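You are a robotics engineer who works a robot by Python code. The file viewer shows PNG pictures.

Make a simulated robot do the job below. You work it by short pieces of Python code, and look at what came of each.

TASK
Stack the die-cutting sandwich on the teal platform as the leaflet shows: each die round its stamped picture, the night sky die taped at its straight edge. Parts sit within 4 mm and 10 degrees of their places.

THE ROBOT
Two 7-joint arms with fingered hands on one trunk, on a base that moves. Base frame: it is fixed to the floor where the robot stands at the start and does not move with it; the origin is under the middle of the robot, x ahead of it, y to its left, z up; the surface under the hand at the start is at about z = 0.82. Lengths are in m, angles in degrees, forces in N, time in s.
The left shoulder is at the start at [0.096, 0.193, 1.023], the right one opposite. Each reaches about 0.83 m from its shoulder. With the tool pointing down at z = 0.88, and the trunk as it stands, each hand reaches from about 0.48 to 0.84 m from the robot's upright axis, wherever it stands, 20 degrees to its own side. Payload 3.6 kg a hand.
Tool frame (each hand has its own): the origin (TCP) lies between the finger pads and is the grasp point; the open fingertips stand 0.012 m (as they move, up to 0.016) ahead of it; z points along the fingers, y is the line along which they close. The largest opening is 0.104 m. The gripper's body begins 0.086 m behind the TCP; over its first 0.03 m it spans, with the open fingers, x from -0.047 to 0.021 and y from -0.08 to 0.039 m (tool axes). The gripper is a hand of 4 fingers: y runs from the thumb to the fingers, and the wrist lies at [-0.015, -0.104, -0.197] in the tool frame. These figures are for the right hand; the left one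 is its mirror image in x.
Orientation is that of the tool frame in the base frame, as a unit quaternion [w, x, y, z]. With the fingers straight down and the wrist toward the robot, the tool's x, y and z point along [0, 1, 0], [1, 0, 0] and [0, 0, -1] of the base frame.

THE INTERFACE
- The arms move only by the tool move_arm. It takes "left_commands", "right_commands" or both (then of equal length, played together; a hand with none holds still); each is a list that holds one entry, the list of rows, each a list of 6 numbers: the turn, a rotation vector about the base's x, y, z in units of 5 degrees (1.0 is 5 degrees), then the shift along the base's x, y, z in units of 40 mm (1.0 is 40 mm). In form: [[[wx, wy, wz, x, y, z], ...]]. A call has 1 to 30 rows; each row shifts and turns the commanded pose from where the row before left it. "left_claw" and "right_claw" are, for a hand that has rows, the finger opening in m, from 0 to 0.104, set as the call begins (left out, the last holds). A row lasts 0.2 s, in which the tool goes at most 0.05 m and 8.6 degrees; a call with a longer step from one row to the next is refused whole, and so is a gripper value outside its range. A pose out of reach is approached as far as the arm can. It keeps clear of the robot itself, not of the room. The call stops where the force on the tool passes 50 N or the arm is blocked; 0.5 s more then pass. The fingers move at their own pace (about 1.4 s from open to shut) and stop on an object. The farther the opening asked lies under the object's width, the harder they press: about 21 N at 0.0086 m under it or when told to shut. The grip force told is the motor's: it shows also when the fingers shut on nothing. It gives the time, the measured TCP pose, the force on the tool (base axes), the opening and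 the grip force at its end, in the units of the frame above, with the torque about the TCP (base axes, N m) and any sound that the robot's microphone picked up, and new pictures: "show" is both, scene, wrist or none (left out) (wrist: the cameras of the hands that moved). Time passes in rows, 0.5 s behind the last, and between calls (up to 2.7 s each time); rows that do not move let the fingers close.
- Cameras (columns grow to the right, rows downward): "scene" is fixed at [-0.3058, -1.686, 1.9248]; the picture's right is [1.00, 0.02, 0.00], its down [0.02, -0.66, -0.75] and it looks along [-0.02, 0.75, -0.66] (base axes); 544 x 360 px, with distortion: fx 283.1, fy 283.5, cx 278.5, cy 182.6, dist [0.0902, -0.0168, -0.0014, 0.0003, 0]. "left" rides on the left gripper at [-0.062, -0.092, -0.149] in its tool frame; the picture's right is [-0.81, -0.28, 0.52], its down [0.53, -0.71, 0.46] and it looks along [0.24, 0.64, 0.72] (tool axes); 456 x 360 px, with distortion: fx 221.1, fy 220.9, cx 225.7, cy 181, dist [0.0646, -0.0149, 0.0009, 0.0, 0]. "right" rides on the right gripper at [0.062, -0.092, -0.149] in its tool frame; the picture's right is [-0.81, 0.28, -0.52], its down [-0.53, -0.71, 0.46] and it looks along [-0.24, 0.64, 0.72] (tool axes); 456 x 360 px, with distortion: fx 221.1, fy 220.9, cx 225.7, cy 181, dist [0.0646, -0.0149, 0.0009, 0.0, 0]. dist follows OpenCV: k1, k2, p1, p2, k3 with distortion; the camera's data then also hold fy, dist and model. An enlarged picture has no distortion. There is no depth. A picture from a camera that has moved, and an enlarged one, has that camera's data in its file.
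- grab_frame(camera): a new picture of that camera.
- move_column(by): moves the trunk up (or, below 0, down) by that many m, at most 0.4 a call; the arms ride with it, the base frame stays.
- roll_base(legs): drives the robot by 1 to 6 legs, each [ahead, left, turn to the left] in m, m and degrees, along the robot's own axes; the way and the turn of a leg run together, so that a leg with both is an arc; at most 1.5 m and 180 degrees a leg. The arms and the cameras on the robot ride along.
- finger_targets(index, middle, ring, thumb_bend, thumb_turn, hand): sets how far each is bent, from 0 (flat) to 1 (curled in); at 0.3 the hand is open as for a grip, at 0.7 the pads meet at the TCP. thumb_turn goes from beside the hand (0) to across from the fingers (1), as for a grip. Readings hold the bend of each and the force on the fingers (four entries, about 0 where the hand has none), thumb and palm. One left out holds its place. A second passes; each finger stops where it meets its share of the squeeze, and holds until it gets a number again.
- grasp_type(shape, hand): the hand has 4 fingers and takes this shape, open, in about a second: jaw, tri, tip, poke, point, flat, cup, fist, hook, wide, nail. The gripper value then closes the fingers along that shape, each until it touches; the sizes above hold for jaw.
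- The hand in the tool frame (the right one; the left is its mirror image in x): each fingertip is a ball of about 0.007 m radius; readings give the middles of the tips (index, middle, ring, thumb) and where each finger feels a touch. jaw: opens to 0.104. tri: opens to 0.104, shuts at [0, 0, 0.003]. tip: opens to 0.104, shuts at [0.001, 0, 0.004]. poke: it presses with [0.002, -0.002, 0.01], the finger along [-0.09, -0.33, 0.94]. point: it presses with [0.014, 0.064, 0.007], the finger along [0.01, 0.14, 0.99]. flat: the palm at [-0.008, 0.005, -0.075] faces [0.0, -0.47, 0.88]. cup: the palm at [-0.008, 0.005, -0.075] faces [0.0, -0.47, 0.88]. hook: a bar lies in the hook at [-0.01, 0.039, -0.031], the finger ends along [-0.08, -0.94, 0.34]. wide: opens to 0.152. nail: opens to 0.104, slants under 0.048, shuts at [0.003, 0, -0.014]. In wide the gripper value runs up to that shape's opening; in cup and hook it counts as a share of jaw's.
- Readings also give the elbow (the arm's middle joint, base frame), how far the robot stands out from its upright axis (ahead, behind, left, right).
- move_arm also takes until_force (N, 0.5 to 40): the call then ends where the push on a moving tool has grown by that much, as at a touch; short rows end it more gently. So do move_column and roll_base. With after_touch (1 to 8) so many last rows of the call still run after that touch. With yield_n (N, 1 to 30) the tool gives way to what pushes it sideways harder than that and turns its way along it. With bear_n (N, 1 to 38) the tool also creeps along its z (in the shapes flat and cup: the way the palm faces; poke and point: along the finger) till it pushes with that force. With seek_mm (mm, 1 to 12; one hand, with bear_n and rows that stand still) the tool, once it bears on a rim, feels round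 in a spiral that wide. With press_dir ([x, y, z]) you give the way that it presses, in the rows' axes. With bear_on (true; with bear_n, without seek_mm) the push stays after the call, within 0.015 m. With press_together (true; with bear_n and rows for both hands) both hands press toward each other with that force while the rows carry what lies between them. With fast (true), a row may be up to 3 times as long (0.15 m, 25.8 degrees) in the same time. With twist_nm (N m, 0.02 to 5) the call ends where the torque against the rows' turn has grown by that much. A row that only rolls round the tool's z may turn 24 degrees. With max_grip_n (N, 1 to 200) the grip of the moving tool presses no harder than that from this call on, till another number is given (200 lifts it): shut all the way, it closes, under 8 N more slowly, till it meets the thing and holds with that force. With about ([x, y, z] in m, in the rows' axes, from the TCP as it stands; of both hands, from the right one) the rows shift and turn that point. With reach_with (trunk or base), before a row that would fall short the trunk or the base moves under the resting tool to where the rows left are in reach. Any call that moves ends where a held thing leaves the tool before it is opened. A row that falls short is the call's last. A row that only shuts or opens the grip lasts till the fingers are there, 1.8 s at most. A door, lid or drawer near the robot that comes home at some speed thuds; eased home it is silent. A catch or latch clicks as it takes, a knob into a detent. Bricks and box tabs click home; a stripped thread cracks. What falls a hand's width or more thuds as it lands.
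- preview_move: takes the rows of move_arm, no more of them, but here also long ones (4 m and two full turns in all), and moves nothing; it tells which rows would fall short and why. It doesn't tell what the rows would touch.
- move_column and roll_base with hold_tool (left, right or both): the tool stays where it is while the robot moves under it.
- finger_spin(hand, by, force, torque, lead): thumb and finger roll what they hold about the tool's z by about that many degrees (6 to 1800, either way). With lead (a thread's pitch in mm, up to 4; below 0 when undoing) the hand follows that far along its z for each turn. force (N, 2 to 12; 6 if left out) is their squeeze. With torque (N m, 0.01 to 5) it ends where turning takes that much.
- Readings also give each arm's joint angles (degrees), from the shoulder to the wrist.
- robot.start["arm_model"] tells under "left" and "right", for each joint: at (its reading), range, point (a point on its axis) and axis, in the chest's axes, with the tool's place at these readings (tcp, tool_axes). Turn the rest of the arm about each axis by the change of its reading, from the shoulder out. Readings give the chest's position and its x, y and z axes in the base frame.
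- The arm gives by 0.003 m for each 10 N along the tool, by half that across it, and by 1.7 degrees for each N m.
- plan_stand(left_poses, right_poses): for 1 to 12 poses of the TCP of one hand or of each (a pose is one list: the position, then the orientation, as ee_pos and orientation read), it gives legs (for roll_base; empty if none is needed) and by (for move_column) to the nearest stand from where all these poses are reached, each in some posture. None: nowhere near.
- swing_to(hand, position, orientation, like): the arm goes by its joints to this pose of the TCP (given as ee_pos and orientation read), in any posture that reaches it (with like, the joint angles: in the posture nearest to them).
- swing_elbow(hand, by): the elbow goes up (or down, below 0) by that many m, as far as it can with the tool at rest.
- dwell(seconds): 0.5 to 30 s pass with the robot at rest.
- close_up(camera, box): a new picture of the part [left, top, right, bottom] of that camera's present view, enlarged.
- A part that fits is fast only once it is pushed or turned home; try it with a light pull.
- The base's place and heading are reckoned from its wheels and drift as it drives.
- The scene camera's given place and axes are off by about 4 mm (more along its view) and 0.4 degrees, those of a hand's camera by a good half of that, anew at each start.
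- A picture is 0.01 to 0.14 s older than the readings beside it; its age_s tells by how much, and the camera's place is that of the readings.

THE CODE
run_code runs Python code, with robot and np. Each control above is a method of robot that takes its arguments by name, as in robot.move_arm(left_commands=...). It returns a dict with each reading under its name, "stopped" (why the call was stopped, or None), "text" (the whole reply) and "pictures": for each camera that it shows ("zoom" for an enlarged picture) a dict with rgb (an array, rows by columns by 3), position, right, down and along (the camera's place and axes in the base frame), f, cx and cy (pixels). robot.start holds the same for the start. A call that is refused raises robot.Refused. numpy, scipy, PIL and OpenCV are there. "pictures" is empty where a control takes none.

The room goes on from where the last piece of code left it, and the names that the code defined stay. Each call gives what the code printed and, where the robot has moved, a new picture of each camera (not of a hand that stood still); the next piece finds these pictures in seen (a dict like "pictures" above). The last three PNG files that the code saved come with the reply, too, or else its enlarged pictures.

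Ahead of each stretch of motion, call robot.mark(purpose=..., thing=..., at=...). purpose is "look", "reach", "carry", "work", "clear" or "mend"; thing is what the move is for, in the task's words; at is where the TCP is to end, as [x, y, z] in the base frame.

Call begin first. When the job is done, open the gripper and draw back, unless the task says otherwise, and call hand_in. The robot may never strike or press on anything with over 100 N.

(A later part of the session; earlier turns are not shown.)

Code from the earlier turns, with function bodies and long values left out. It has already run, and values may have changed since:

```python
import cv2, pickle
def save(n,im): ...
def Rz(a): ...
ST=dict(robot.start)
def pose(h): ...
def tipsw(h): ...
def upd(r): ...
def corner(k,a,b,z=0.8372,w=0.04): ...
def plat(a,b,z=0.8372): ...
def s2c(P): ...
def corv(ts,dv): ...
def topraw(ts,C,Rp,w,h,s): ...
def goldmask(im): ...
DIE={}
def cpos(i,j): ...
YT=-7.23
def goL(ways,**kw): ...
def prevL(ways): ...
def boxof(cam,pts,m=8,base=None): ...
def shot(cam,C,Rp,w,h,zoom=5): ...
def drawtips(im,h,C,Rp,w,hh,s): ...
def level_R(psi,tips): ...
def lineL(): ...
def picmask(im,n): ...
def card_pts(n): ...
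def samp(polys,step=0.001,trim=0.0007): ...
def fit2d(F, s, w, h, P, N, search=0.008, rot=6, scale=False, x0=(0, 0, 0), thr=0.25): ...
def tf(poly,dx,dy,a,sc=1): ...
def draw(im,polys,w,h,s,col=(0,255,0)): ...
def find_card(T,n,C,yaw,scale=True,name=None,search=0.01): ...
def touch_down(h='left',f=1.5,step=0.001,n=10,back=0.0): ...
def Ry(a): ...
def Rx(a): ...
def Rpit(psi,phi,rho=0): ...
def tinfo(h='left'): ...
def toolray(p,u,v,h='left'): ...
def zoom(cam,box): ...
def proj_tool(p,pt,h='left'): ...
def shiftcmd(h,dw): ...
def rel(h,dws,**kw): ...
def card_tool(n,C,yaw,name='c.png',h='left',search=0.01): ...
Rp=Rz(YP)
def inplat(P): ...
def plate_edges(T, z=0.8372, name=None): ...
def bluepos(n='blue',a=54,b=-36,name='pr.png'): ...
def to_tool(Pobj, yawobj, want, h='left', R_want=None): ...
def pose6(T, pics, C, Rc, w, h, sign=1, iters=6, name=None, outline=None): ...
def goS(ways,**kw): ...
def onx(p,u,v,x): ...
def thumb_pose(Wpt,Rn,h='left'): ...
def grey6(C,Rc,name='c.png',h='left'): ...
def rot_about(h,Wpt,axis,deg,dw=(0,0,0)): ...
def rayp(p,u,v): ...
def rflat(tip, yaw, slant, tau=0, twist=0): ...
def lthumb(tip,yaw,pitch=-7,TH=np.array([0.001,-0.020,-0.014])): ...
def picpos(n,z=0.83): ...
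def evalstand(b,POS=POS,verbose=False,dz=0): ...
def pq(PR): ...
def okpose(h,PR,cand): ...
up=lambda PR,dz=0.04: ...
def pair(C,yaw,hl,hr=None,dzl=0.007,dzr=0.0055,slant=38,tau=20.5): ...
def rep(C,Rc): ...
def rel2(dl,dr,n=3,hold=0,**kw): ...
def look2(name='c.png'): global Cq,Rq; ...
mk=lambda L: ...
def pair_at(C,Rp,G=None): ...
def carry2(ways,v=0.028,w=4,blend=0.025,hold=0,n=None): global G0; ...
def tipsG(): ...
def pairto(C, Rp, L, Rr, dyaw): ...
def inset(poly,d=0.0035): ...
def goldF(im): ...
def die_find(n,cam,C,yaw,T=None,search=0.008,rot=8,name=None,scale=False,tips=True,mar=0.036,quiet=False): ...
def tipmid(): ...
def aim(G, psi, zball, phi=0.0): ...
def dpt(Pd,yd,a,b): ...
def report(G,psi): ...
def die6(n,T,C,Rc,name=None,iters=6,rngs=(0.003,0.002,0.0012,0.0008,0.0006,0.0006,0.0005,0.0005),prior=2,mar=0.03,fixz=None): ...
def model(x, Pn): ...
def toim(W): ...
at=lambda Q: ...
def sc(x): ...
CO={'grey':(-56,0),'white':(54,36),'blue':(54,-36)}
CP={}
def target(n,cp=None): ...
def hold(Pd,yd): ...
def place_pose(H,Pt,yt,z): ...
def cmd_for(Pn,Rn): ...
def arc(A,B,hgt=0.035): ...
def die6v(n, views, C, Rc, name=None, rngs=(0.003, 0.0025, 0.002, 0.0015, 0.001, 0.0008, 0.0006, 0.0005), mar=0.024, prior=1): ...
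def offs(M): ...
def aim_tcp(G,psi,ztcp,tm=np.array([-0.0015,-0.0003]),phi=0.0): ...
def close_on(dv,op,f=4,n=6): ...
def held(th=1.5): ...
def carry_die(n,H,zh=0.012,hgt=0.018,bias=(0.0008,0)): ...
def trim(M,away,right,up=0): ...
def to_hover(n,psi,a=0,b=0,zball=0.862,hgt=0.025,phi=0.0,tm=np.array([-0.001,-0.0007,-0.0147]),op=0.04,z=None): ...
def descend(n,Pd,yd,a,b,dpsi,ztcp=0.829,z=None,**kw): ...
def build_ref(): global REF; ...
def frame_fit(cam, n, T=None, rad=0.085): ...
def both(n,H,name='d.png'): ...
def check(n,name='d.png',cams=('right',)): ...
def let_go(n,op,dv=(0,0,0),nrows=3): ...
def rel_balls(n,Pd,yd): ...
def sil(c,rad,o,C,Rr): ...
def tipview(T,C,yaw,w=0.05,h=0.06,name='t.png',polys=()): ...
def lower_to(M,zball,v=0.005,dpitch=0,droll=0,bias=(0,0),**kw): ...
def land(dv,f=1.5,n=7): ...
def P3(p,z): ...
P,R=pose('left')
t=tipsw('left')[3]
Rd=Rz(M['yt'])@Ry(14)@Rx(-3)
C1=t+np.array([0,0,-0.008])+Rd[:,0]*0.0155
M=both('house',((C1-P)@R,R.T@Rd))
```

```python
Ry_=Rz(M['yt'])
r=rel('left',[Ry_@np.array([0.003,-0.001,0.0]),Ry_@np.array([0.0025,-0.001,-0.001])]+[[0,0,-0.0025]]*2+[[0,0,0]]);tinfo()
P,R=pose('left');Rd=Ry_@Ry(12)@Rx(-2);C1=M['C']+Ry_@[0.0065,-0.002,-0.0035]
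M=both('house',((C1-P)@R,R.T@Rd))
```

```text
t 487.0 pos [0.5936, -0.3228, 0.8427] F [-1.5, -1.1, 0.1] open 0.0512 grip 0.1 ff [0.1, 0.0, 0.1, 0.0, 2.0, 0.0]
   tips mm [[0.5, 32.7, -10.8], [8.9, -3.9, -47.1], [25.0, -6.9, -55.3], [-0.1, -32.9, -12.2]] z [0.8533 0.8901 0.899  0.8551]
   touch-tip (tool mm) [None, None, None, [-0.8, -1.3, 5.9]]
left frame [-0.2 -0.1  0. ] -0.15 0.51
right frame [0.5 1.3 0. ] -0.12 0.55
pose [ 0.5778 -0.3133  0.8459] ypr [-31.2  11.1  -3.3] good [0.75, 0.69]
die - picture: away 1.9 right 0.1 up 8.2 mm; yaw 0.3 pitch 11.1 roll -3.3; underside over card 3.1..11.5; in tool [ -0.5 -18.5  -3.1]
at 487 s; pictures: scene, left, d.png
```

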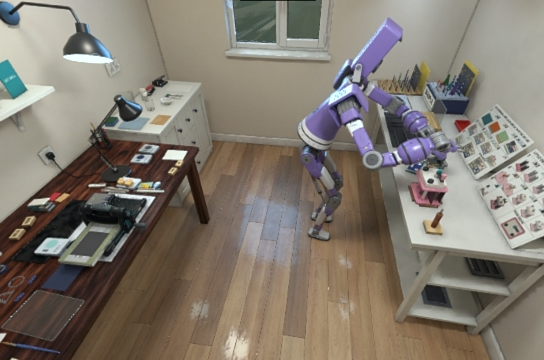

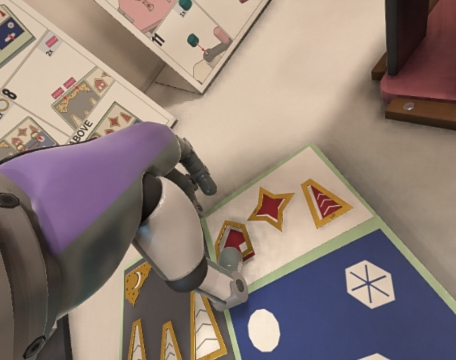

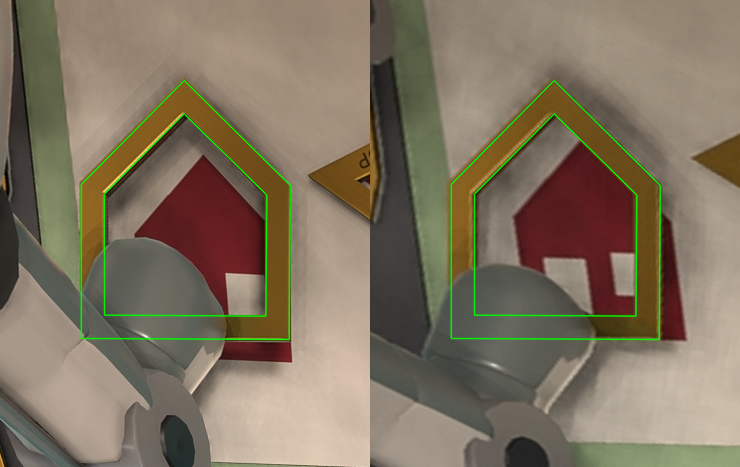

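```python
r=rel('left',[Ry_@np.array([-0.003,0,-0.002]),[0,0,-0.0025],[0,0,-0.0015]]+[[0,0,0]]*6);tinfo()
P,R=pose('left');Rd=Ry_@Ry(5)@Rx(-2);C1=M['Pt']+Ry_@[-0.001,0,0.003]
M=both('house',((C1-P)@R,R.T@Rd))
```

```text
t 488.9 pos [0.5909, -0.3215, 0.8377] F [0.2, -0.5, 0.5] open 0.0521 grip 0.1 ff [0.0, 0.0, 0.1, 0.0, 0.1, 0.1]
   tips mm [[0.5, 32.7, -10.8], [8.9, -3.9, -47.1], [25.0, -6.9, -55.3], [0.1, -34.7, -12.2]] z [0.8484 0.8851 0.894  0.85  ]
   touch-tip (tool mm) [None, None, None, None]
left frame [0.6 1.  0. ] 0.02 0.49
right frame [0.5 1.3 0. ] -0.11 0.52
pose [ 0.5754 -0.3109  0.8381] ypr [-28.6   0.7  -0.5] good [0.74, 0.77]
die - picture: away -2.2 right 0.5 up 0.4 mm; yaw 2.8 pitch 0.7 roll -0.5; underside over card -0.5..0.1; in tool [  0.5 -18.8  -0.3]
at 489 s; pictures: scene, left, d.png
```

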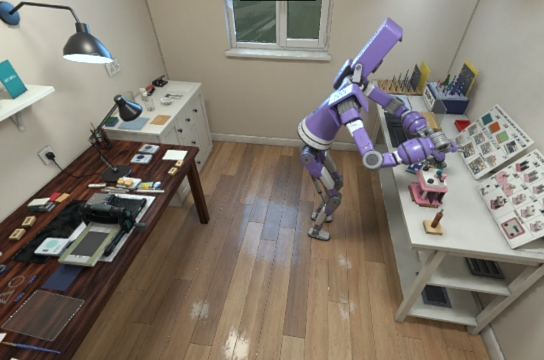

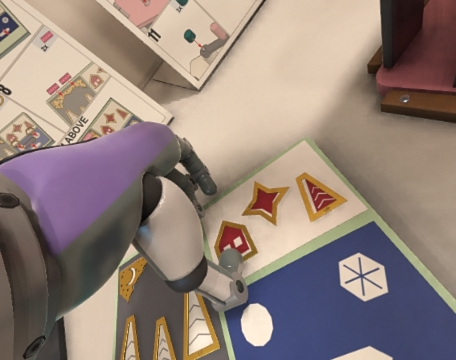

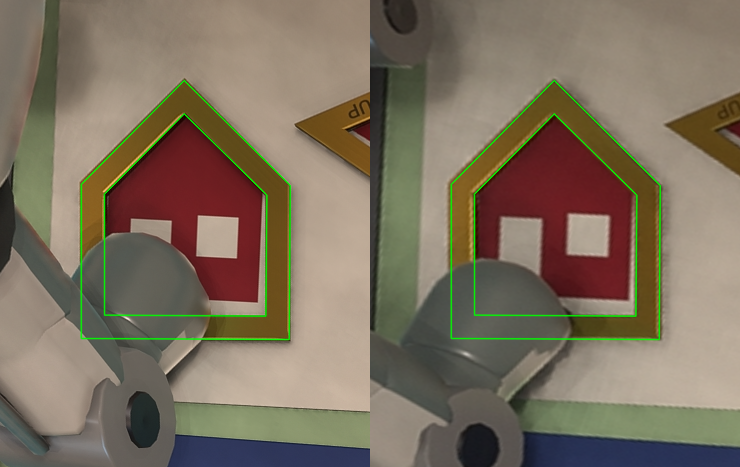

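```python
robot.mark(purpose="clear",thing="house die",at=np.round(pose('left')[0]+[0,0,0.02],3).tolist())
C=to_hover('banner',YT-2,0,-0.5,op=0.025,hgt=0.025)
Pd,yd,im,T=die_find('banner','left',C,YT,name='d.png');tinfo()
for n in('house','star','small2'): check(n,name='c.png' if n=='house' else None)
TP=shot('right',plat(0,0,0.8372),Rp,0.27,0.2,zoom=6);print(plate_edges(TP))
for n in CO:
    Pr,yr,_=find_card(TP,n,*CP[n],scale=False,search=0.005);print(inplat(Pr))
```

```text
left rows 11 err mm [-1.7 -2.2 -1.2] deg [ 0.26  0.22 -0.26]
banner left found [ 0.6799 -0.0375  0.8362] yaw -7.45 scale 1.0000 good 0.46
t 492.1 pos [0.6785, -0.039, 0.8461] F [0.1, 0.2, -0.4] open 0.0258 grip 0.1 ff [0.0, 0.1, 0.0, 0.0, 0.0, 0.0]
   tips mm [[-1.9, 20.9, -13.4], [8.9, -3.9, -47.1], [25.0, -6.9, -55.3], [-1.4, -21.2, -14.6]] z [0.8594 0.8933 0.9015 0.8608]
   touch-tip (tool mm) [None, None, None, None]
house right lies: away -2.2 right 0.7 yaw 2.5 (frame fit 0.69)
star right lies: away -1.2 right -0.3 yaw -3.1 (frame fit 0.66)
small2 right lies: away 0.7 right -2.0 yaw 0.9 (frame fit 0.67)
{'left': (-115.4, 44, 0.61), 'near': (-77.8, 91, -0.56), 'far': (75.8, 83, -0.53)}
grey found [ 0.5973 -0.2309  0.8377] yaw -31.92 scale 1.0000 good 0.45
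[-58.9   1.5   0.5]
white found [ 0.5658 -0.344   0.8377] yaw -31.59 scale 1.0000 good 0.56
[53.3 35.9  0.5]
blue found [ 0.5041 -0.3031  0.8377] yaw -32.81 scale 1.0000 good 0.79
[ 52.1 -38.1   0.5]
at 492 s; pictures: scene, left, d.png, c.png
```

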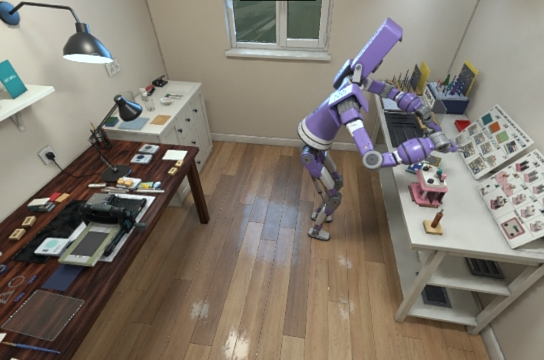

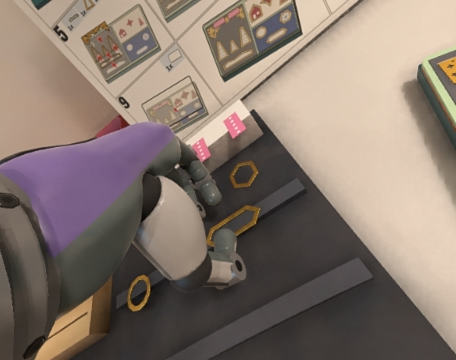

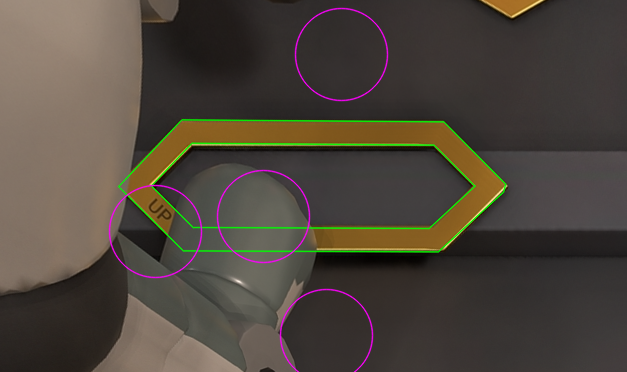

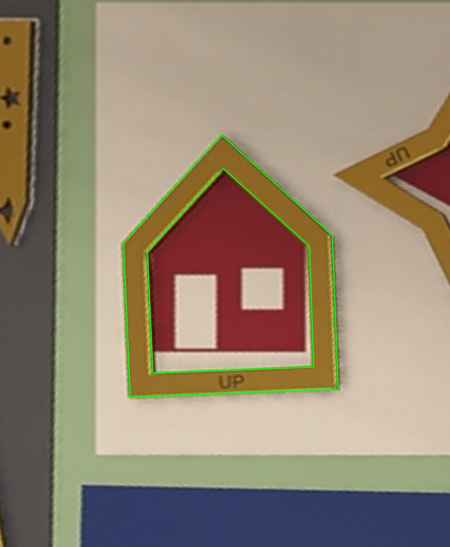

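```python
Pd,yd,e=descend('banner',Pd,yd,-0.7,-0.5,-2,ztcp=0.8282)
T=shot('left',Pd,Rz(yd),0.06,0.07,zoom=6);tipview(T,Pd,yd,0.06,0.06,polys=[DIE['banner']['poly']]);
```

```text
left rows 5 err mm [-1.1 -2.9 -2.1] deg [-0.05  0.41  0.11]
banner left found [ 0.6788 -0.0383  0.8362] yaw -7.35 scale 1.0000 good 0.40
balls mid - target: along 1.8 left 0.4 mm; ball z 0.8407 0.8420; axis yaw -9.8 (want -9.3); sep 42.1
t 493.4 pos [0.6806, -0.0359, 0.8273] F [0.5, 0.0, -0.8] open 0.0258 grip 0.1 ff [0.0, 0.1, 0.0, 0.1, 0.0, 0.0]
   tips mm [[-1.9, 20.9, -13.4], [8.9, -3.9, -47.1], [25.0, -6.9, -55.3], [-1.4, -21.2, -14.6]] z [0.8407 0.8744 0.8825 0.842 ]
   touch-tip (tool mm) [None, None, None, None]
at 493 s; pictures: scene, left, d.png, t.png
```

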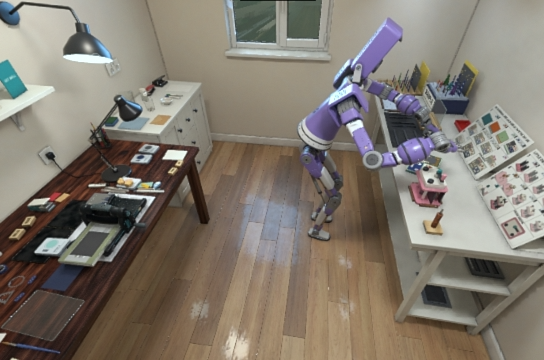

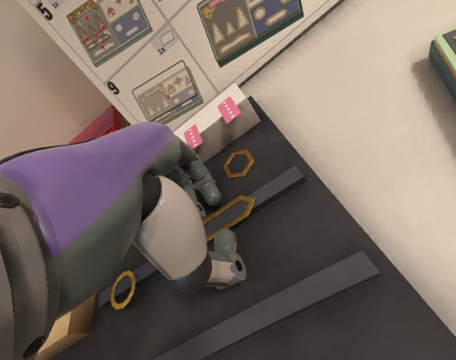

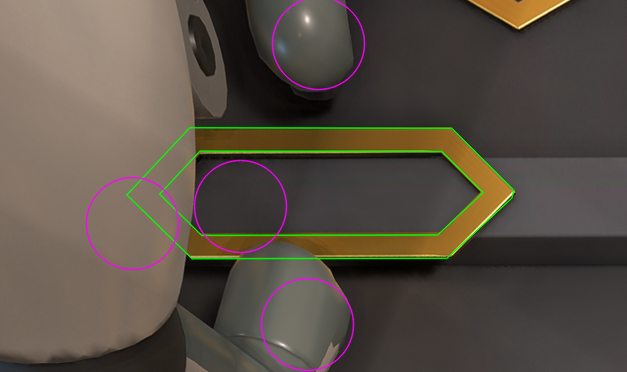

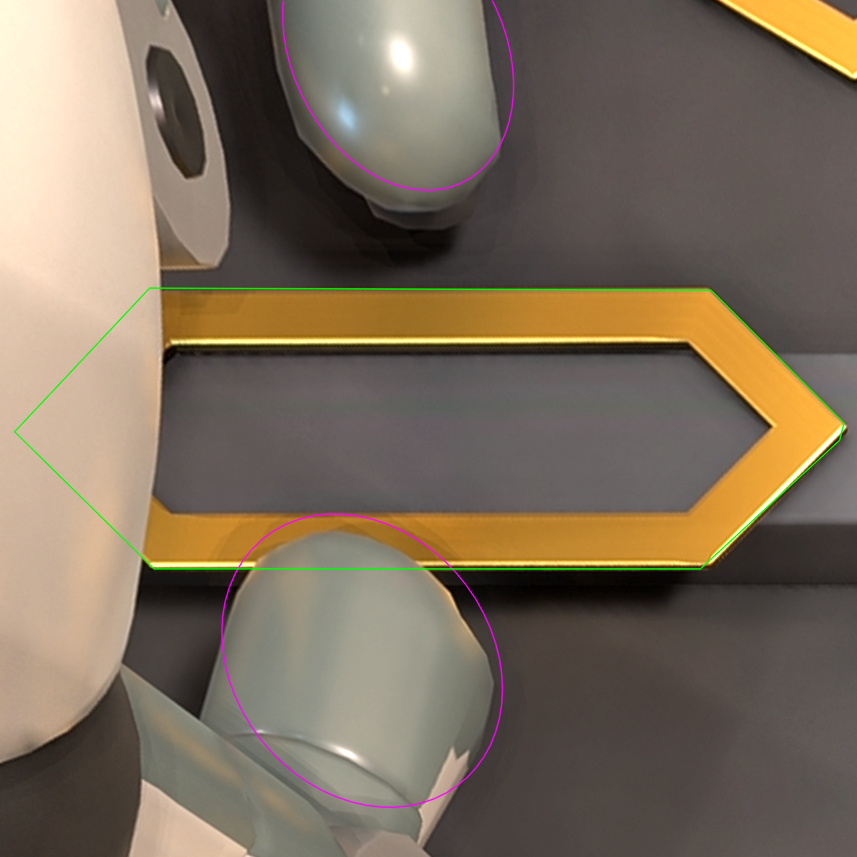

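```python
close_on(Rz(yd)@np.array([-0.0003,-0.0003,0.0009]),0.0,1.6,9)
Pd,yd,im,T=die_find('banner','left',Pd,yd,name='d.png');H=hold(Pd,yd);print(np.round(H[0]*1000,1),held(0.8))
```

```text
t 496.0 pos [0.6799, -0.0348, 0.8277] F [0.1, -0.7, 0.0] open 0.0125 grip 1.9 ff [1.6, 0.1, 0.0, 0.0, 3.0, 0.1]
   tips mm [[-2.5, 11.4, -13.2], [9.4, -3.8, -49.9], [25.0, -7.3, -57.4], [-1.8, -16.0, -14.6]] z [0.8409 0.8776 0.885  0.8423]
   touch-tip (tool mm) [[-0.2, -3.7, 5.8], None, None, [-3.1, 4.0, 5.2]]
banner left found [ 0.6766 -0.039   0.8362] yaw -8.81 scale 1.0000 good 0.37
[-4.7 -2.6 -8.5] True
at 496 s; pictures: scene, left, d.png
```

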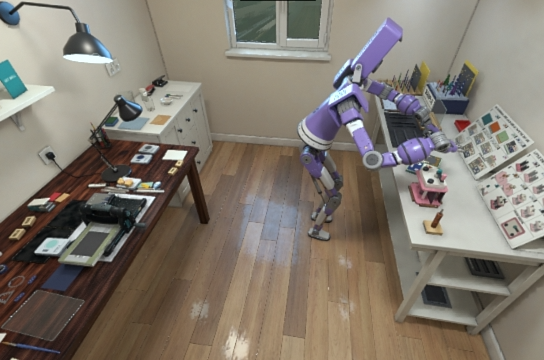

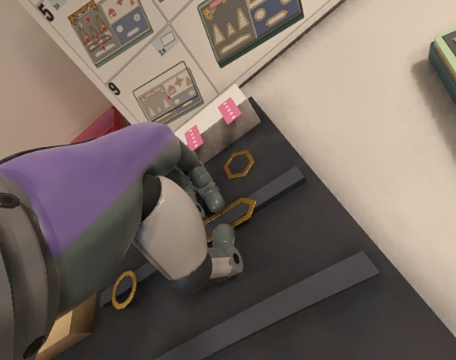

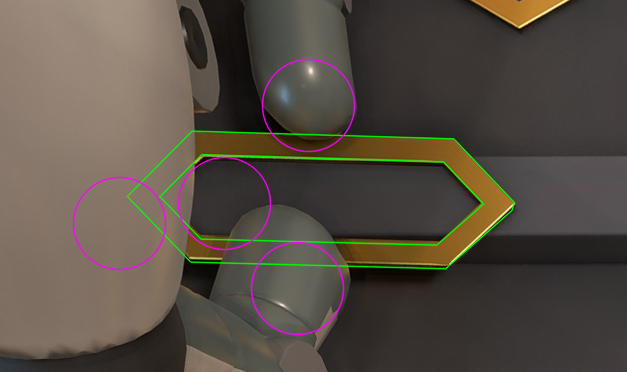

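```python
def held(th=0.7):
    ff=ST['left_finger forces'];return min(ff[0],ff[4])>th
H=(H[0]+[0.002,0,0.0012],H[1])
carry_die('banner',H,zh=0.013,hgt=0.015)
M=both('banner',H)
```

```text
left rows 13 err mm [-1.7 -1.  -2.4] deg [-0.11  0.05 -0.12]
t 499.7 pos [0.4901, -0.2946, 0.841] F [-0.2, -0.1, -0.2] open 0.0124 grip 1.5 ff [2.4, 0.0, 0.0, 0.1, 2.0, 0.0]
   tips mm [[-2.5, 11.4, -13.2], [9.4, -3.8, -49.9], [25.0, -7.3, -57.4], [-1.8, -16.0, -14.6]] z [0.8542 0.8908 0.8982 0.8556]
   touch-tip (tool mm) [[1.6, -3.6, 5.5], None, None, [-3.2, 5.4, 5.1]]
left frame [ 0.1 -0.3  0. ] 0.18 0.36
right frame [0.3 1.1 0. ] 0.06 0.47
pose [ 0.487  -0.2965  0.8493] ypr [-33.6   3.2  -1.9] good [0.66, 0.75]
die - picture: away 0.1 right 2.2 up 11.6 mm; yaw -1.1 pitch 3.2 roll -1.9; underside over card 9.7..12.1; in tool [-3.4 -1.6 -8.2]
at 500 s; pictures: scene, left, d.png
```

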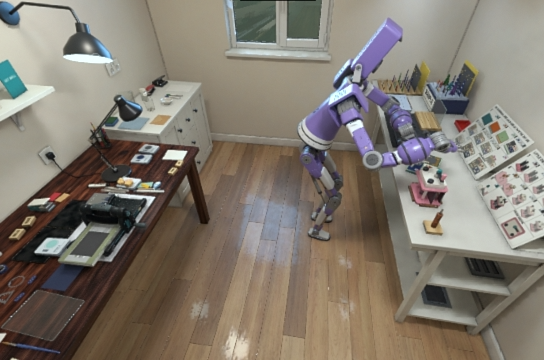

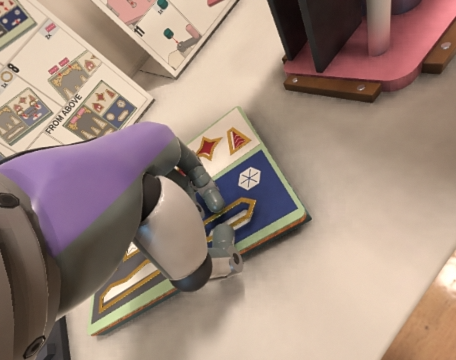

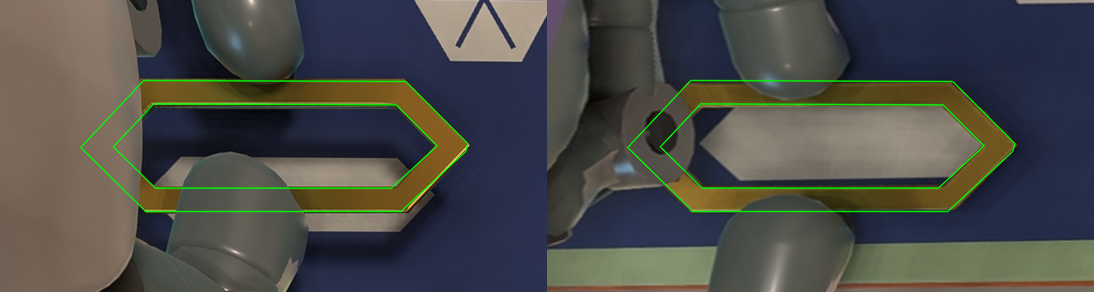

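```python
lower_to(M,0.8377+0.0098,dpitch=-1,bias=(0.9,0));e=offs(M)
M=both('banner',M['H'])
```

```text
left rows 4 err mm [-1.5 -1.6 -2.2] deg [-0.22  0.41 -0.04]
die - picture now: away 1.4 right 0.3 up 4.8; balls over card 10.0 11.0 [0.5, 0.4, -0.4] [2.4, 0.1, 0.0, 0.1, 2.0, 0.1]
left frame [ 0.4 -0.2  0. ] 0.21 0.34
right frame [0.4 1.1 0. ] -0.02 0.46
pose [ 0.4888 -0.2965  0.8432] ypr [-32.5   2.6  -2.3] good [0.65, 0.75]
die - picture: away 1.3 right 1.2 up 5.5 mm; yaw -0.0 pitch 2.6 roll -2.3; underside over card 3.6..6.1; in tool [-4.3 -1.4 -8.8]
at 501 s; pictures: scene, left, d.png
```

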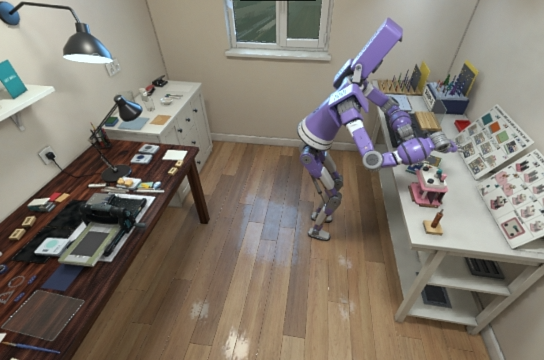

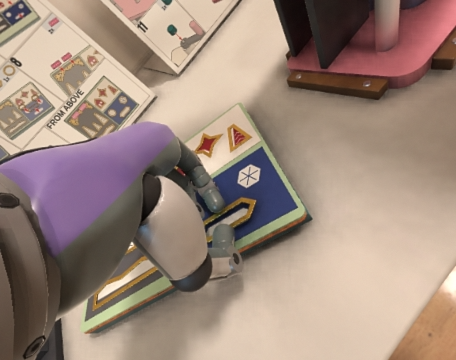

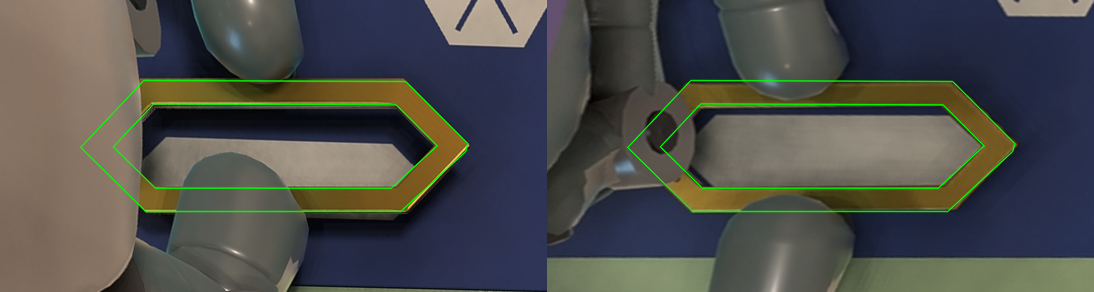

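```python
trim(M,-0.2,-0.9,-1.0)
let_go('banner',0.021,(0,0,0),nrows=5)
check('banner',cams=('left','right'))
```

```text
die - picture now: away 0.8 right 0.4 up 5.1; balls over card 9.6 10.6 [0.2, -0.6, 0.1] [2.4, 0.0, 0.0, 0.0, 2.0, 0.0]
t 503.1 pos [0.4923, -0.293, 0.834] F [0.4, 0.1, 1.1] open 0.0215 grip 0.1 ff [0.0, 0.0, 0.1, 0.1, 0.0, 0.0]
   tips mm [[-0.8, 18.4, -14.4], [9.3, -4.4, -46.9], [25.0, -7.1, -56.4], [-2.7, -18.1, -15.3]] z [0.8487 0.8807 0.89   0.8491]
   touch-tip (tool mm) [None, None, None, None]
banner left lies: away -0.1 right 0.5 yaw -0.1 (frame fit 0.36)
banner right lies: away -0.2 right 0.4 yaw -0.2 (frame fit 0.53)
at 503 s; pictures: scene, left, d.png
```

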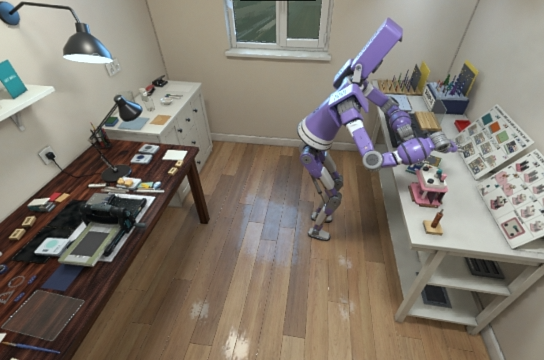

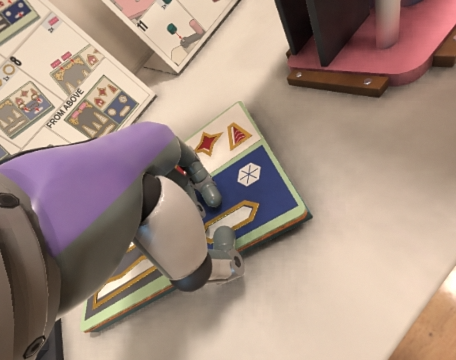

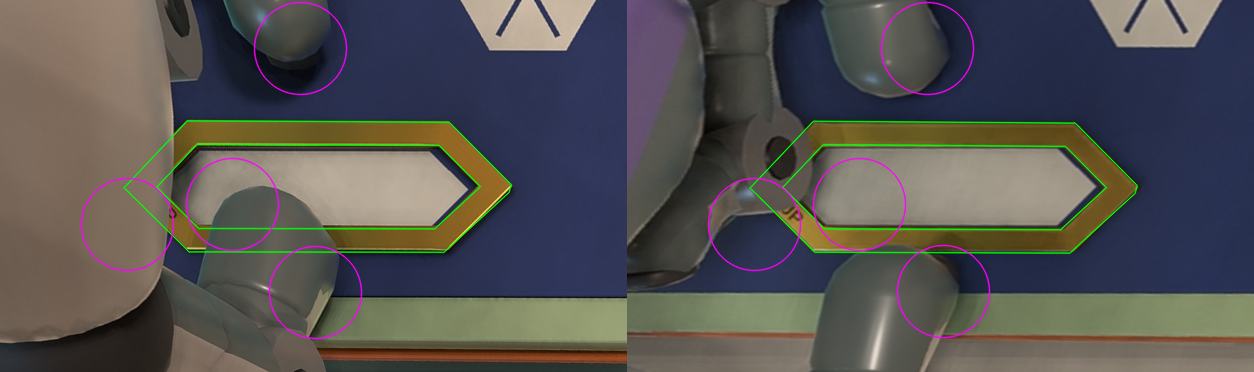

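```python
C=to_hover('circle',YT-17,0,0.5,op=0.034,hgt=0.028)
Pd,yd,im,T=die_find('circle','left',C,YT,name='d.png');tinfo()
check('banner',name=None)
```

```text
left rows 14 err mm [ 1.6 -0.2 -2. ] deg [ 0.13  0.22 -0.11]
circle left found [0.6886 0.0714 0.8362] yaw -7.41 scale 1.0000 good 0.41
t 506.8 pos [0.6923, 0.0716, 0.8453] F [1.1, -0.4, 0.4] open 0.0341 grip 0.0 ff [0.0, 0.2, 0.1, 0.0, 0.0, 0.1]
   tips mm [[-1.9, 24.5, -14.3], [9.3, -4.4, -46.9], [25.0, -7.1, -56.4], [-1.8, -24.9, -15.3]] z [0.8595 0.8922 0.9017 0.8607]
   touch-tip (tool mm) [None, None, None, None]
banner right lies: away -0.1 right 0.8 yaw -0.2 (frame fit 0.77)
at 507 s; pictures: scene, left, d.png
```

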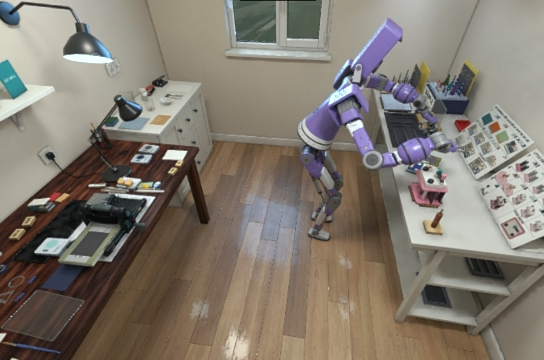

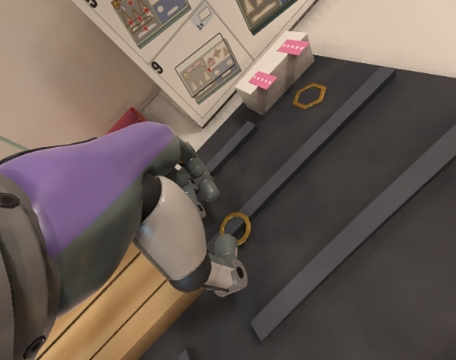

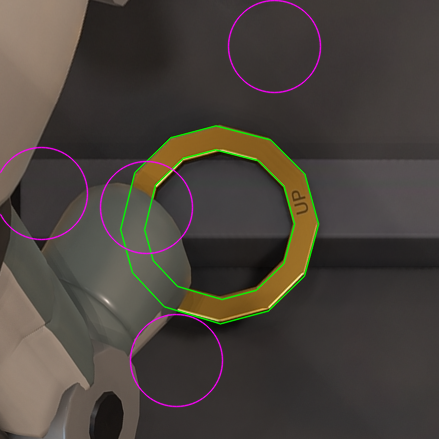

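```python
ps=yd-15;Pd,yd,e=descend('circle',Pd,yd,-0.8,0.0,-17,ztcp=0.8284)
T=shot('left',Pd,Rz(ps),0.05,0.07,zoom=6);tipview(T,Pd,ps,0.045,0.065,polys=[tf(DIE['circle']['poly'],0,0,yd-ps,1)]);
```

```text
left rows 5 err mm [-0.   0.6 -1.3] deg [ 0.03  0.16 -0.03]
circle left found [0.6889 0.0703 0.8362] yaw -7.37 scale 1.0000 good 0.58
balls mid - target: along -2.5 left 0.9 mm; ball z 0.8434 0.8444; axis yaw -24.5 (want -24.4); sep 49.4
t 508.4 pos [0.688, 0.0745, 0.8291] F [0.0, 0.3, 0.7] open 0.0341 grip 0.0 ff [0.0, 0.1, 0.0, 0.1, 0.1, 0.0]
   tips mm [[-1.9, 24.5, -14.3], [9.3, -4.4, -46.9], [25.0, -7.1, -56.4], [-1.8, -24.9, -15.3]] z [0.8434 0.876  0.8855 0.8444]
   touch-tip (tool mm) [None, None, None, None]
at 508 s; pictures: scene, left, d.png, t.png
```

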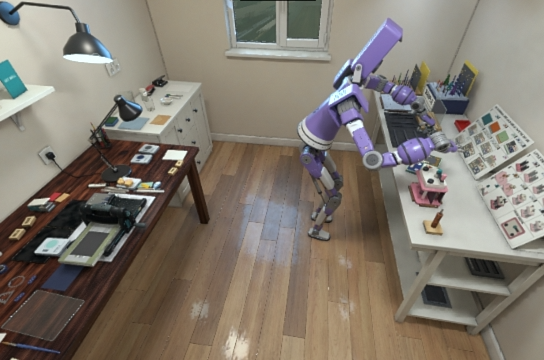

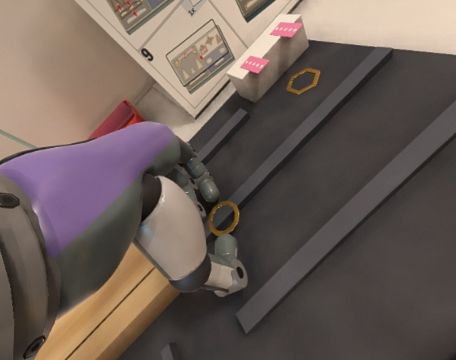

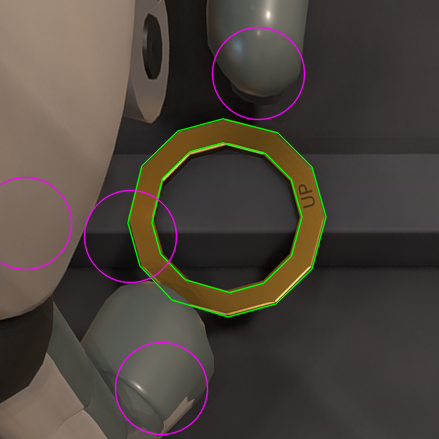

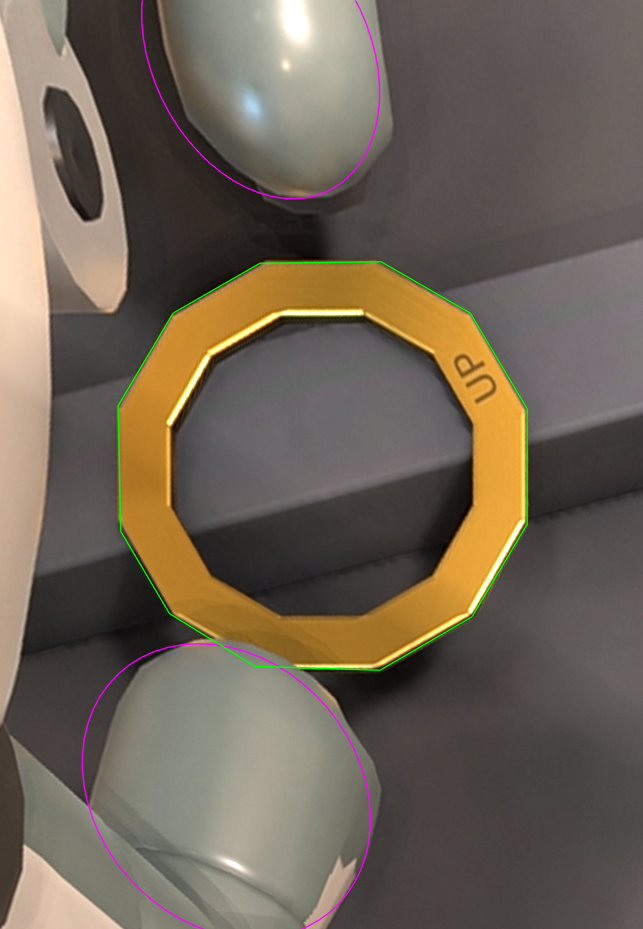

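```python
r=rel('left',[Rz(ps)@np.array([0.0026,0,-0.001])])
close_on([0,0,0],0.008,1.6,8)
Pd,yd,im,T=die_find('circle','left',Pd,yd,name='d.png');H=hold(Pd,yd);print(np.round(H[0]*1000,1),held())
```

```text
t 511.4 pos [0.6908, 0.0716, 0.8279] F [-0.4, -1.2, 1.5] open 0.0228 grip 1.2 ff [1.9, 0.1, 0.1, 0.0, 1.3, 0.1]
   tips mm [[-2.5, 17.1, -13.5], [8.0, -3.4, -49.8], [25.3, -6.6, -57.8], [-1.8, -21.2, -15.1]] z [0.8414 0.8777 0.8857 0.843 ]
   touch-tip (tool mm) [[-1.0, -3.7, 3.9], None, None, [0.4, 4.8, 4.9]]
circle left found [0.6872 0.0701 0.8362] yaw -7.85 scale 1.0000 good 0.44
[-2.8 -2.6 -8.3] True
at 511 s; pictures: scene, left, d.png
```

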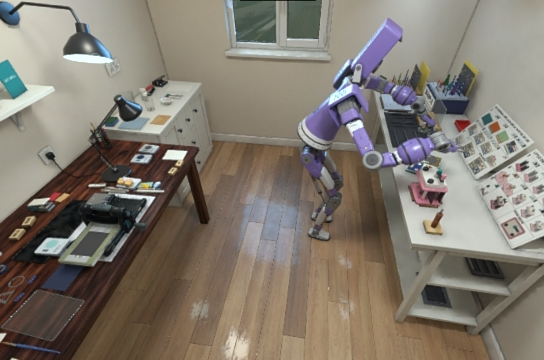

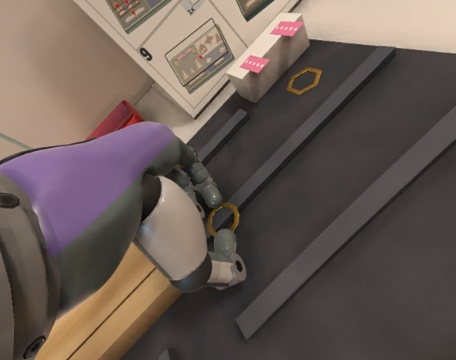

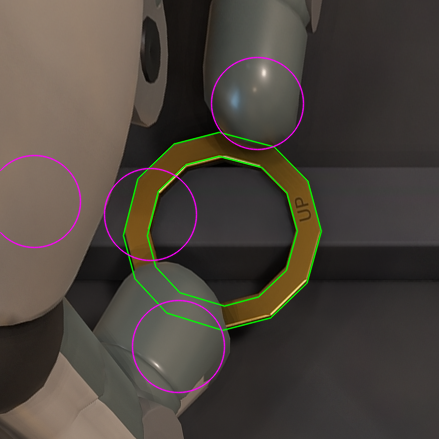

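```python
H=(H[0]+[0.0005,0,0.001],H[1])
carry_die('circle',H,zh=0.013,hgt=0.015)
M=both('circle',H)
```

```text
left rows 15 err mm [-2.2 -1.1 -1.9] deg [ 0.11  0.02 -0.16]
t 515.6 pos [0.5339, -0.2841, 0.8415] F [0.5, 0.3, -0.1] open 0.0183 grip 1.7 ff [4.4, 0.0, 0.0, 0.0, 1.3, 0.1]
   tips mm [[-2.6, 14.5, -13.9], [8.0, -3.4, -49.8], [25.3, -6.6, -57.8], [-2.5, -19.0, -14.9]] z [0.8554 0.8913 0.8993 0.8564]
   touch-tip (tool mm) [[1.1, -0.3, 5.2], None, None, [0.6, 4.6, 6.1]]
left frame [ 1.2 -0.   0. ] 0.06 0.46
right frame [0.3 1.6 0. ] 0.02 0.39
pose [ 0.5327 -0.2878  0.8487] ypr [-32.4  -0.1   6.3] good [0.7, 0.74]
die - picture: away 1.7 right 4.4 up 11.0 mm; yaw 0.2 pitch -0.1 roll 6.3; underside over card 8.7..12.0; in tool [-3.3  2.  -7.2]
at 516 s; pictures: scene, left, d.png
```

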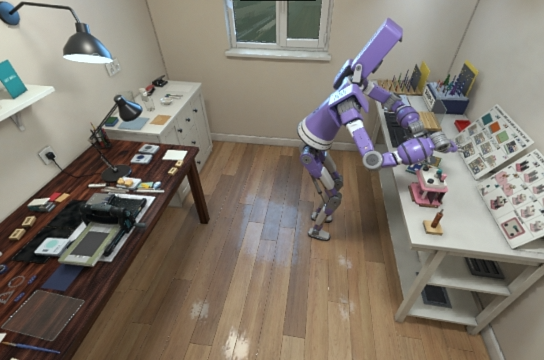

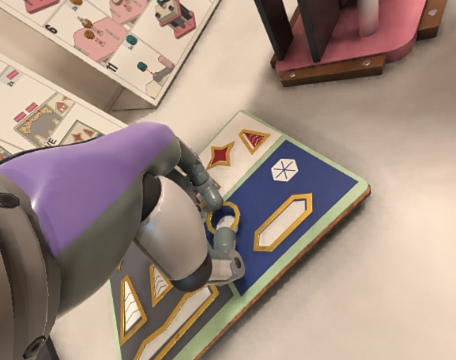

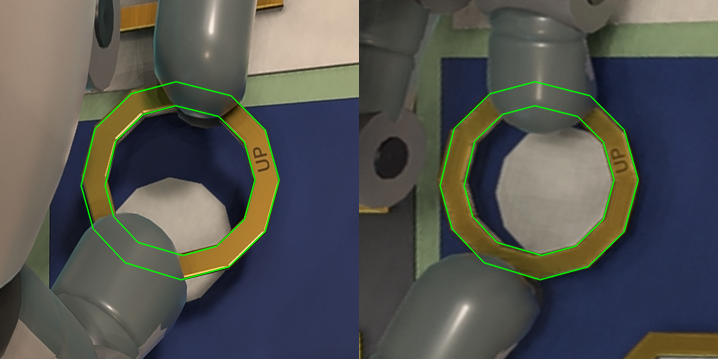

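```python
lower_to(M,0.8377+0.0102,droll=-3,bias=(-1.2,-0.6),max_grip_n=1);e=offs(M);tinfo()
M=both('circle',M['H'])
```

```text
left rows 4 err mm [-1.4 -1.9 -0.9] deg [0.01 0.24 0.07]
die - picture now: away -0.1 right -0.4 up 4.6; balls over card 11.4 11.9 [-0.5, -0.4, 0.0] [4.3, 0.1, 0.0, 0.0, 1.4, 0.0]
t 516.9 pos [0.5347, -0.2794, 0.8349] F [-0.5, -0.4, 0.0] open 0.0183 grip 1.3 ff [4.3, 0.1, 0.0, 0.0, 1.4, 0.0]
   tips mm [[-2.6, 14.5, -13.9], [8.0, -3.4, -49.8], [25.1, -6.9, -56.7], [-2.5, -19.0, -14.9]] z [0.8491 0.8841 0.8901 0.8496]
   touch-tip (tool mm) [[0.3, -0.2, 6.5], None, None, [0.7, 6.1, 5.4]]
left frame [ 2.2 -1.2  0. ] 0.14 0.4
right frame [0.3 1.4 0. ] 0.02 0.4
pose [ 0.5351 -0.284   0.8418] ypr [-32.4  -0.1   3.2] good [0.69, 0.72]
die - picture: away 0.8 right -1.3 up 4.1 mm; yaw 0.2 pitch -0.1 roll 3.2; underside over card 2.7..4.3; in tool [-3.   3.8 -6.7]
at 517 s; pictures: scene, left, d.png
```

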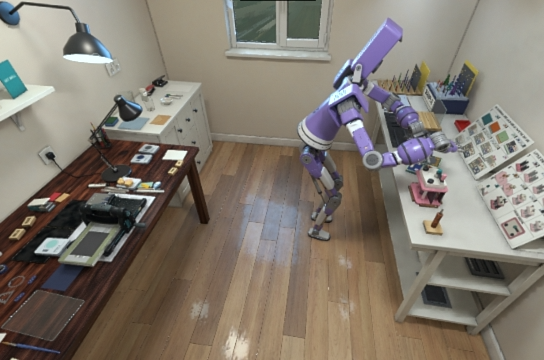

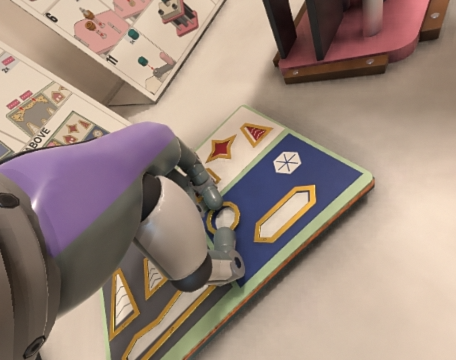

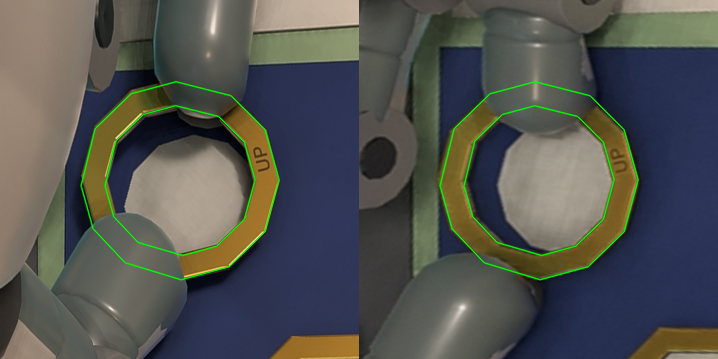

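```python
ax=Rp.T@pose('left')[1][:,1];print(ax)
let_go('circle',0.0255,(-3.3*ax[0]-0.3,3.3*ax[1]+1.3,-0.3),nrows=8)
M=both('circle',(M['H'][0]+[0,0.003,0],M['H'][1]))
```

```text
[ 0.9581 -0.2861  0.014 ]
t 518.9 pos [0.5315, -0.2772, 0.8344] F [0.7, 0.3, -0.3] open 0.0252 grip 0.0 ff [3.6, 0.0, 0.0, 0.1, 0.0, 0.1]
   tips mm [[-2.0, 19.9, -13.0], [7.5, -3.2, -46.9], [25.2, -7.0, -56.0], [-1.8, -21.3, -15.4]] z [0.8478 0.8808 0.8889 0.8496]
   touch-tip (tool mm) [[0.8, 0.2, 5.2], None, None, None]
left frame [ 1.  -2.2  0. ] 0.1 0.38
right frame [0.3 1.3 0. ] 0.02 0.4
pose [ 0.5346 -0.286   0.8411] ypr [-32.4  -2.4   3.2] good [0.87, 0.78]
die - picture: away 2.5 right -0.3 up 3.4 mm; yaw 0.2 pitch -2.4 roll 3.2; underside over card 1.7..3.8; in tool [-3.7  8.8 -6.4]
at 519 s; pictures: scene, left, d.png
```

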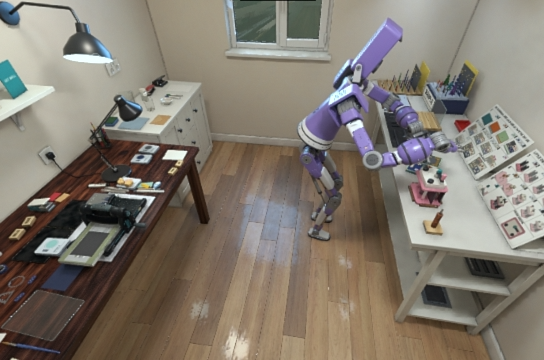

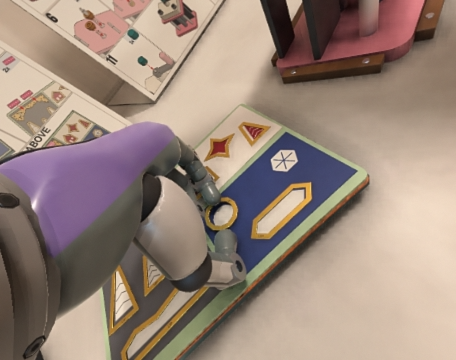

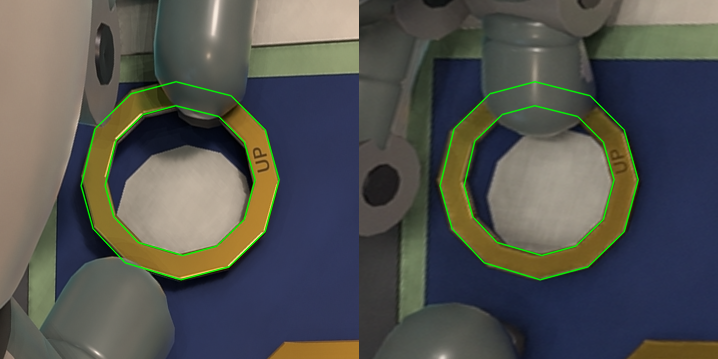

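```python
robot.mark(purpose="mend",thing="circle die",at=np.round(pose('left')[0]+Rp@[-0.002,0,0],3).tolist())
r=rel('left',[Rp@np.array([-0.0018,-0.0002,0])]+[[0,0,0]]*6);tinfo()
M=both('circle',M['H'])
t=tipsw('left')[0]
z=zoom('right',boxof('right',[t+np.array([a,b,c]) for a in(-.015,.015) for b in(-.015,.015) for c in(-.012,.01)],2));z2=zoom('left',boxof('left',[t+np.array([a,b,c]) for a in(-.015,.015) for b in(-.015,.015) for c in(-.012,.01)],2))
save('z.png',cv2.resize(np.uint8(np.clip(np.hstack([z['rgb'],z2['rgb']])*1.5,0,255)),None,fx=1.6,fy=1.6,interpolation=cv2.INTER_CUBIC))
```

```text
t 520.4 pos [0.5299, -0.2764, 0.8329] F [-0.5, -0.4, -0.1] open 0.0254 grip 0.0 ff [3.5, 0.1, 0.0, 0.1, 0.0, 0.0]
   tips mm [[-2.0, 19.9, -13.0], [7.5, -3.2, -46.9], [25.2, -7.0, -56.0], [-1.8, -21.3, -15.4]] z [0.8463 0.8793 0.8874 0.848 ]
   touch-tip (tool mm) [[2.0, -0.5, 4.9], None, None, None]
left frame [ 1.3 -1.2  0. ] 0.2 0.35
right frame [0.3 1.4 0. ] 0.03 0.42
pose [ 0.5338 -0.2838  0.8401] ypr [-32.5  -2.4   3. ] good [0.86, 0.76]
die - picture: away 0.4 right -0.7 up 2.4 mm; yaw 0.1 pitch -2.4 roll 3.0; underside over card 0.8..2.8; in tool [-2.3  8.3 -6.9]
at 520 s; pictures: scene, d.png, z.png
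```

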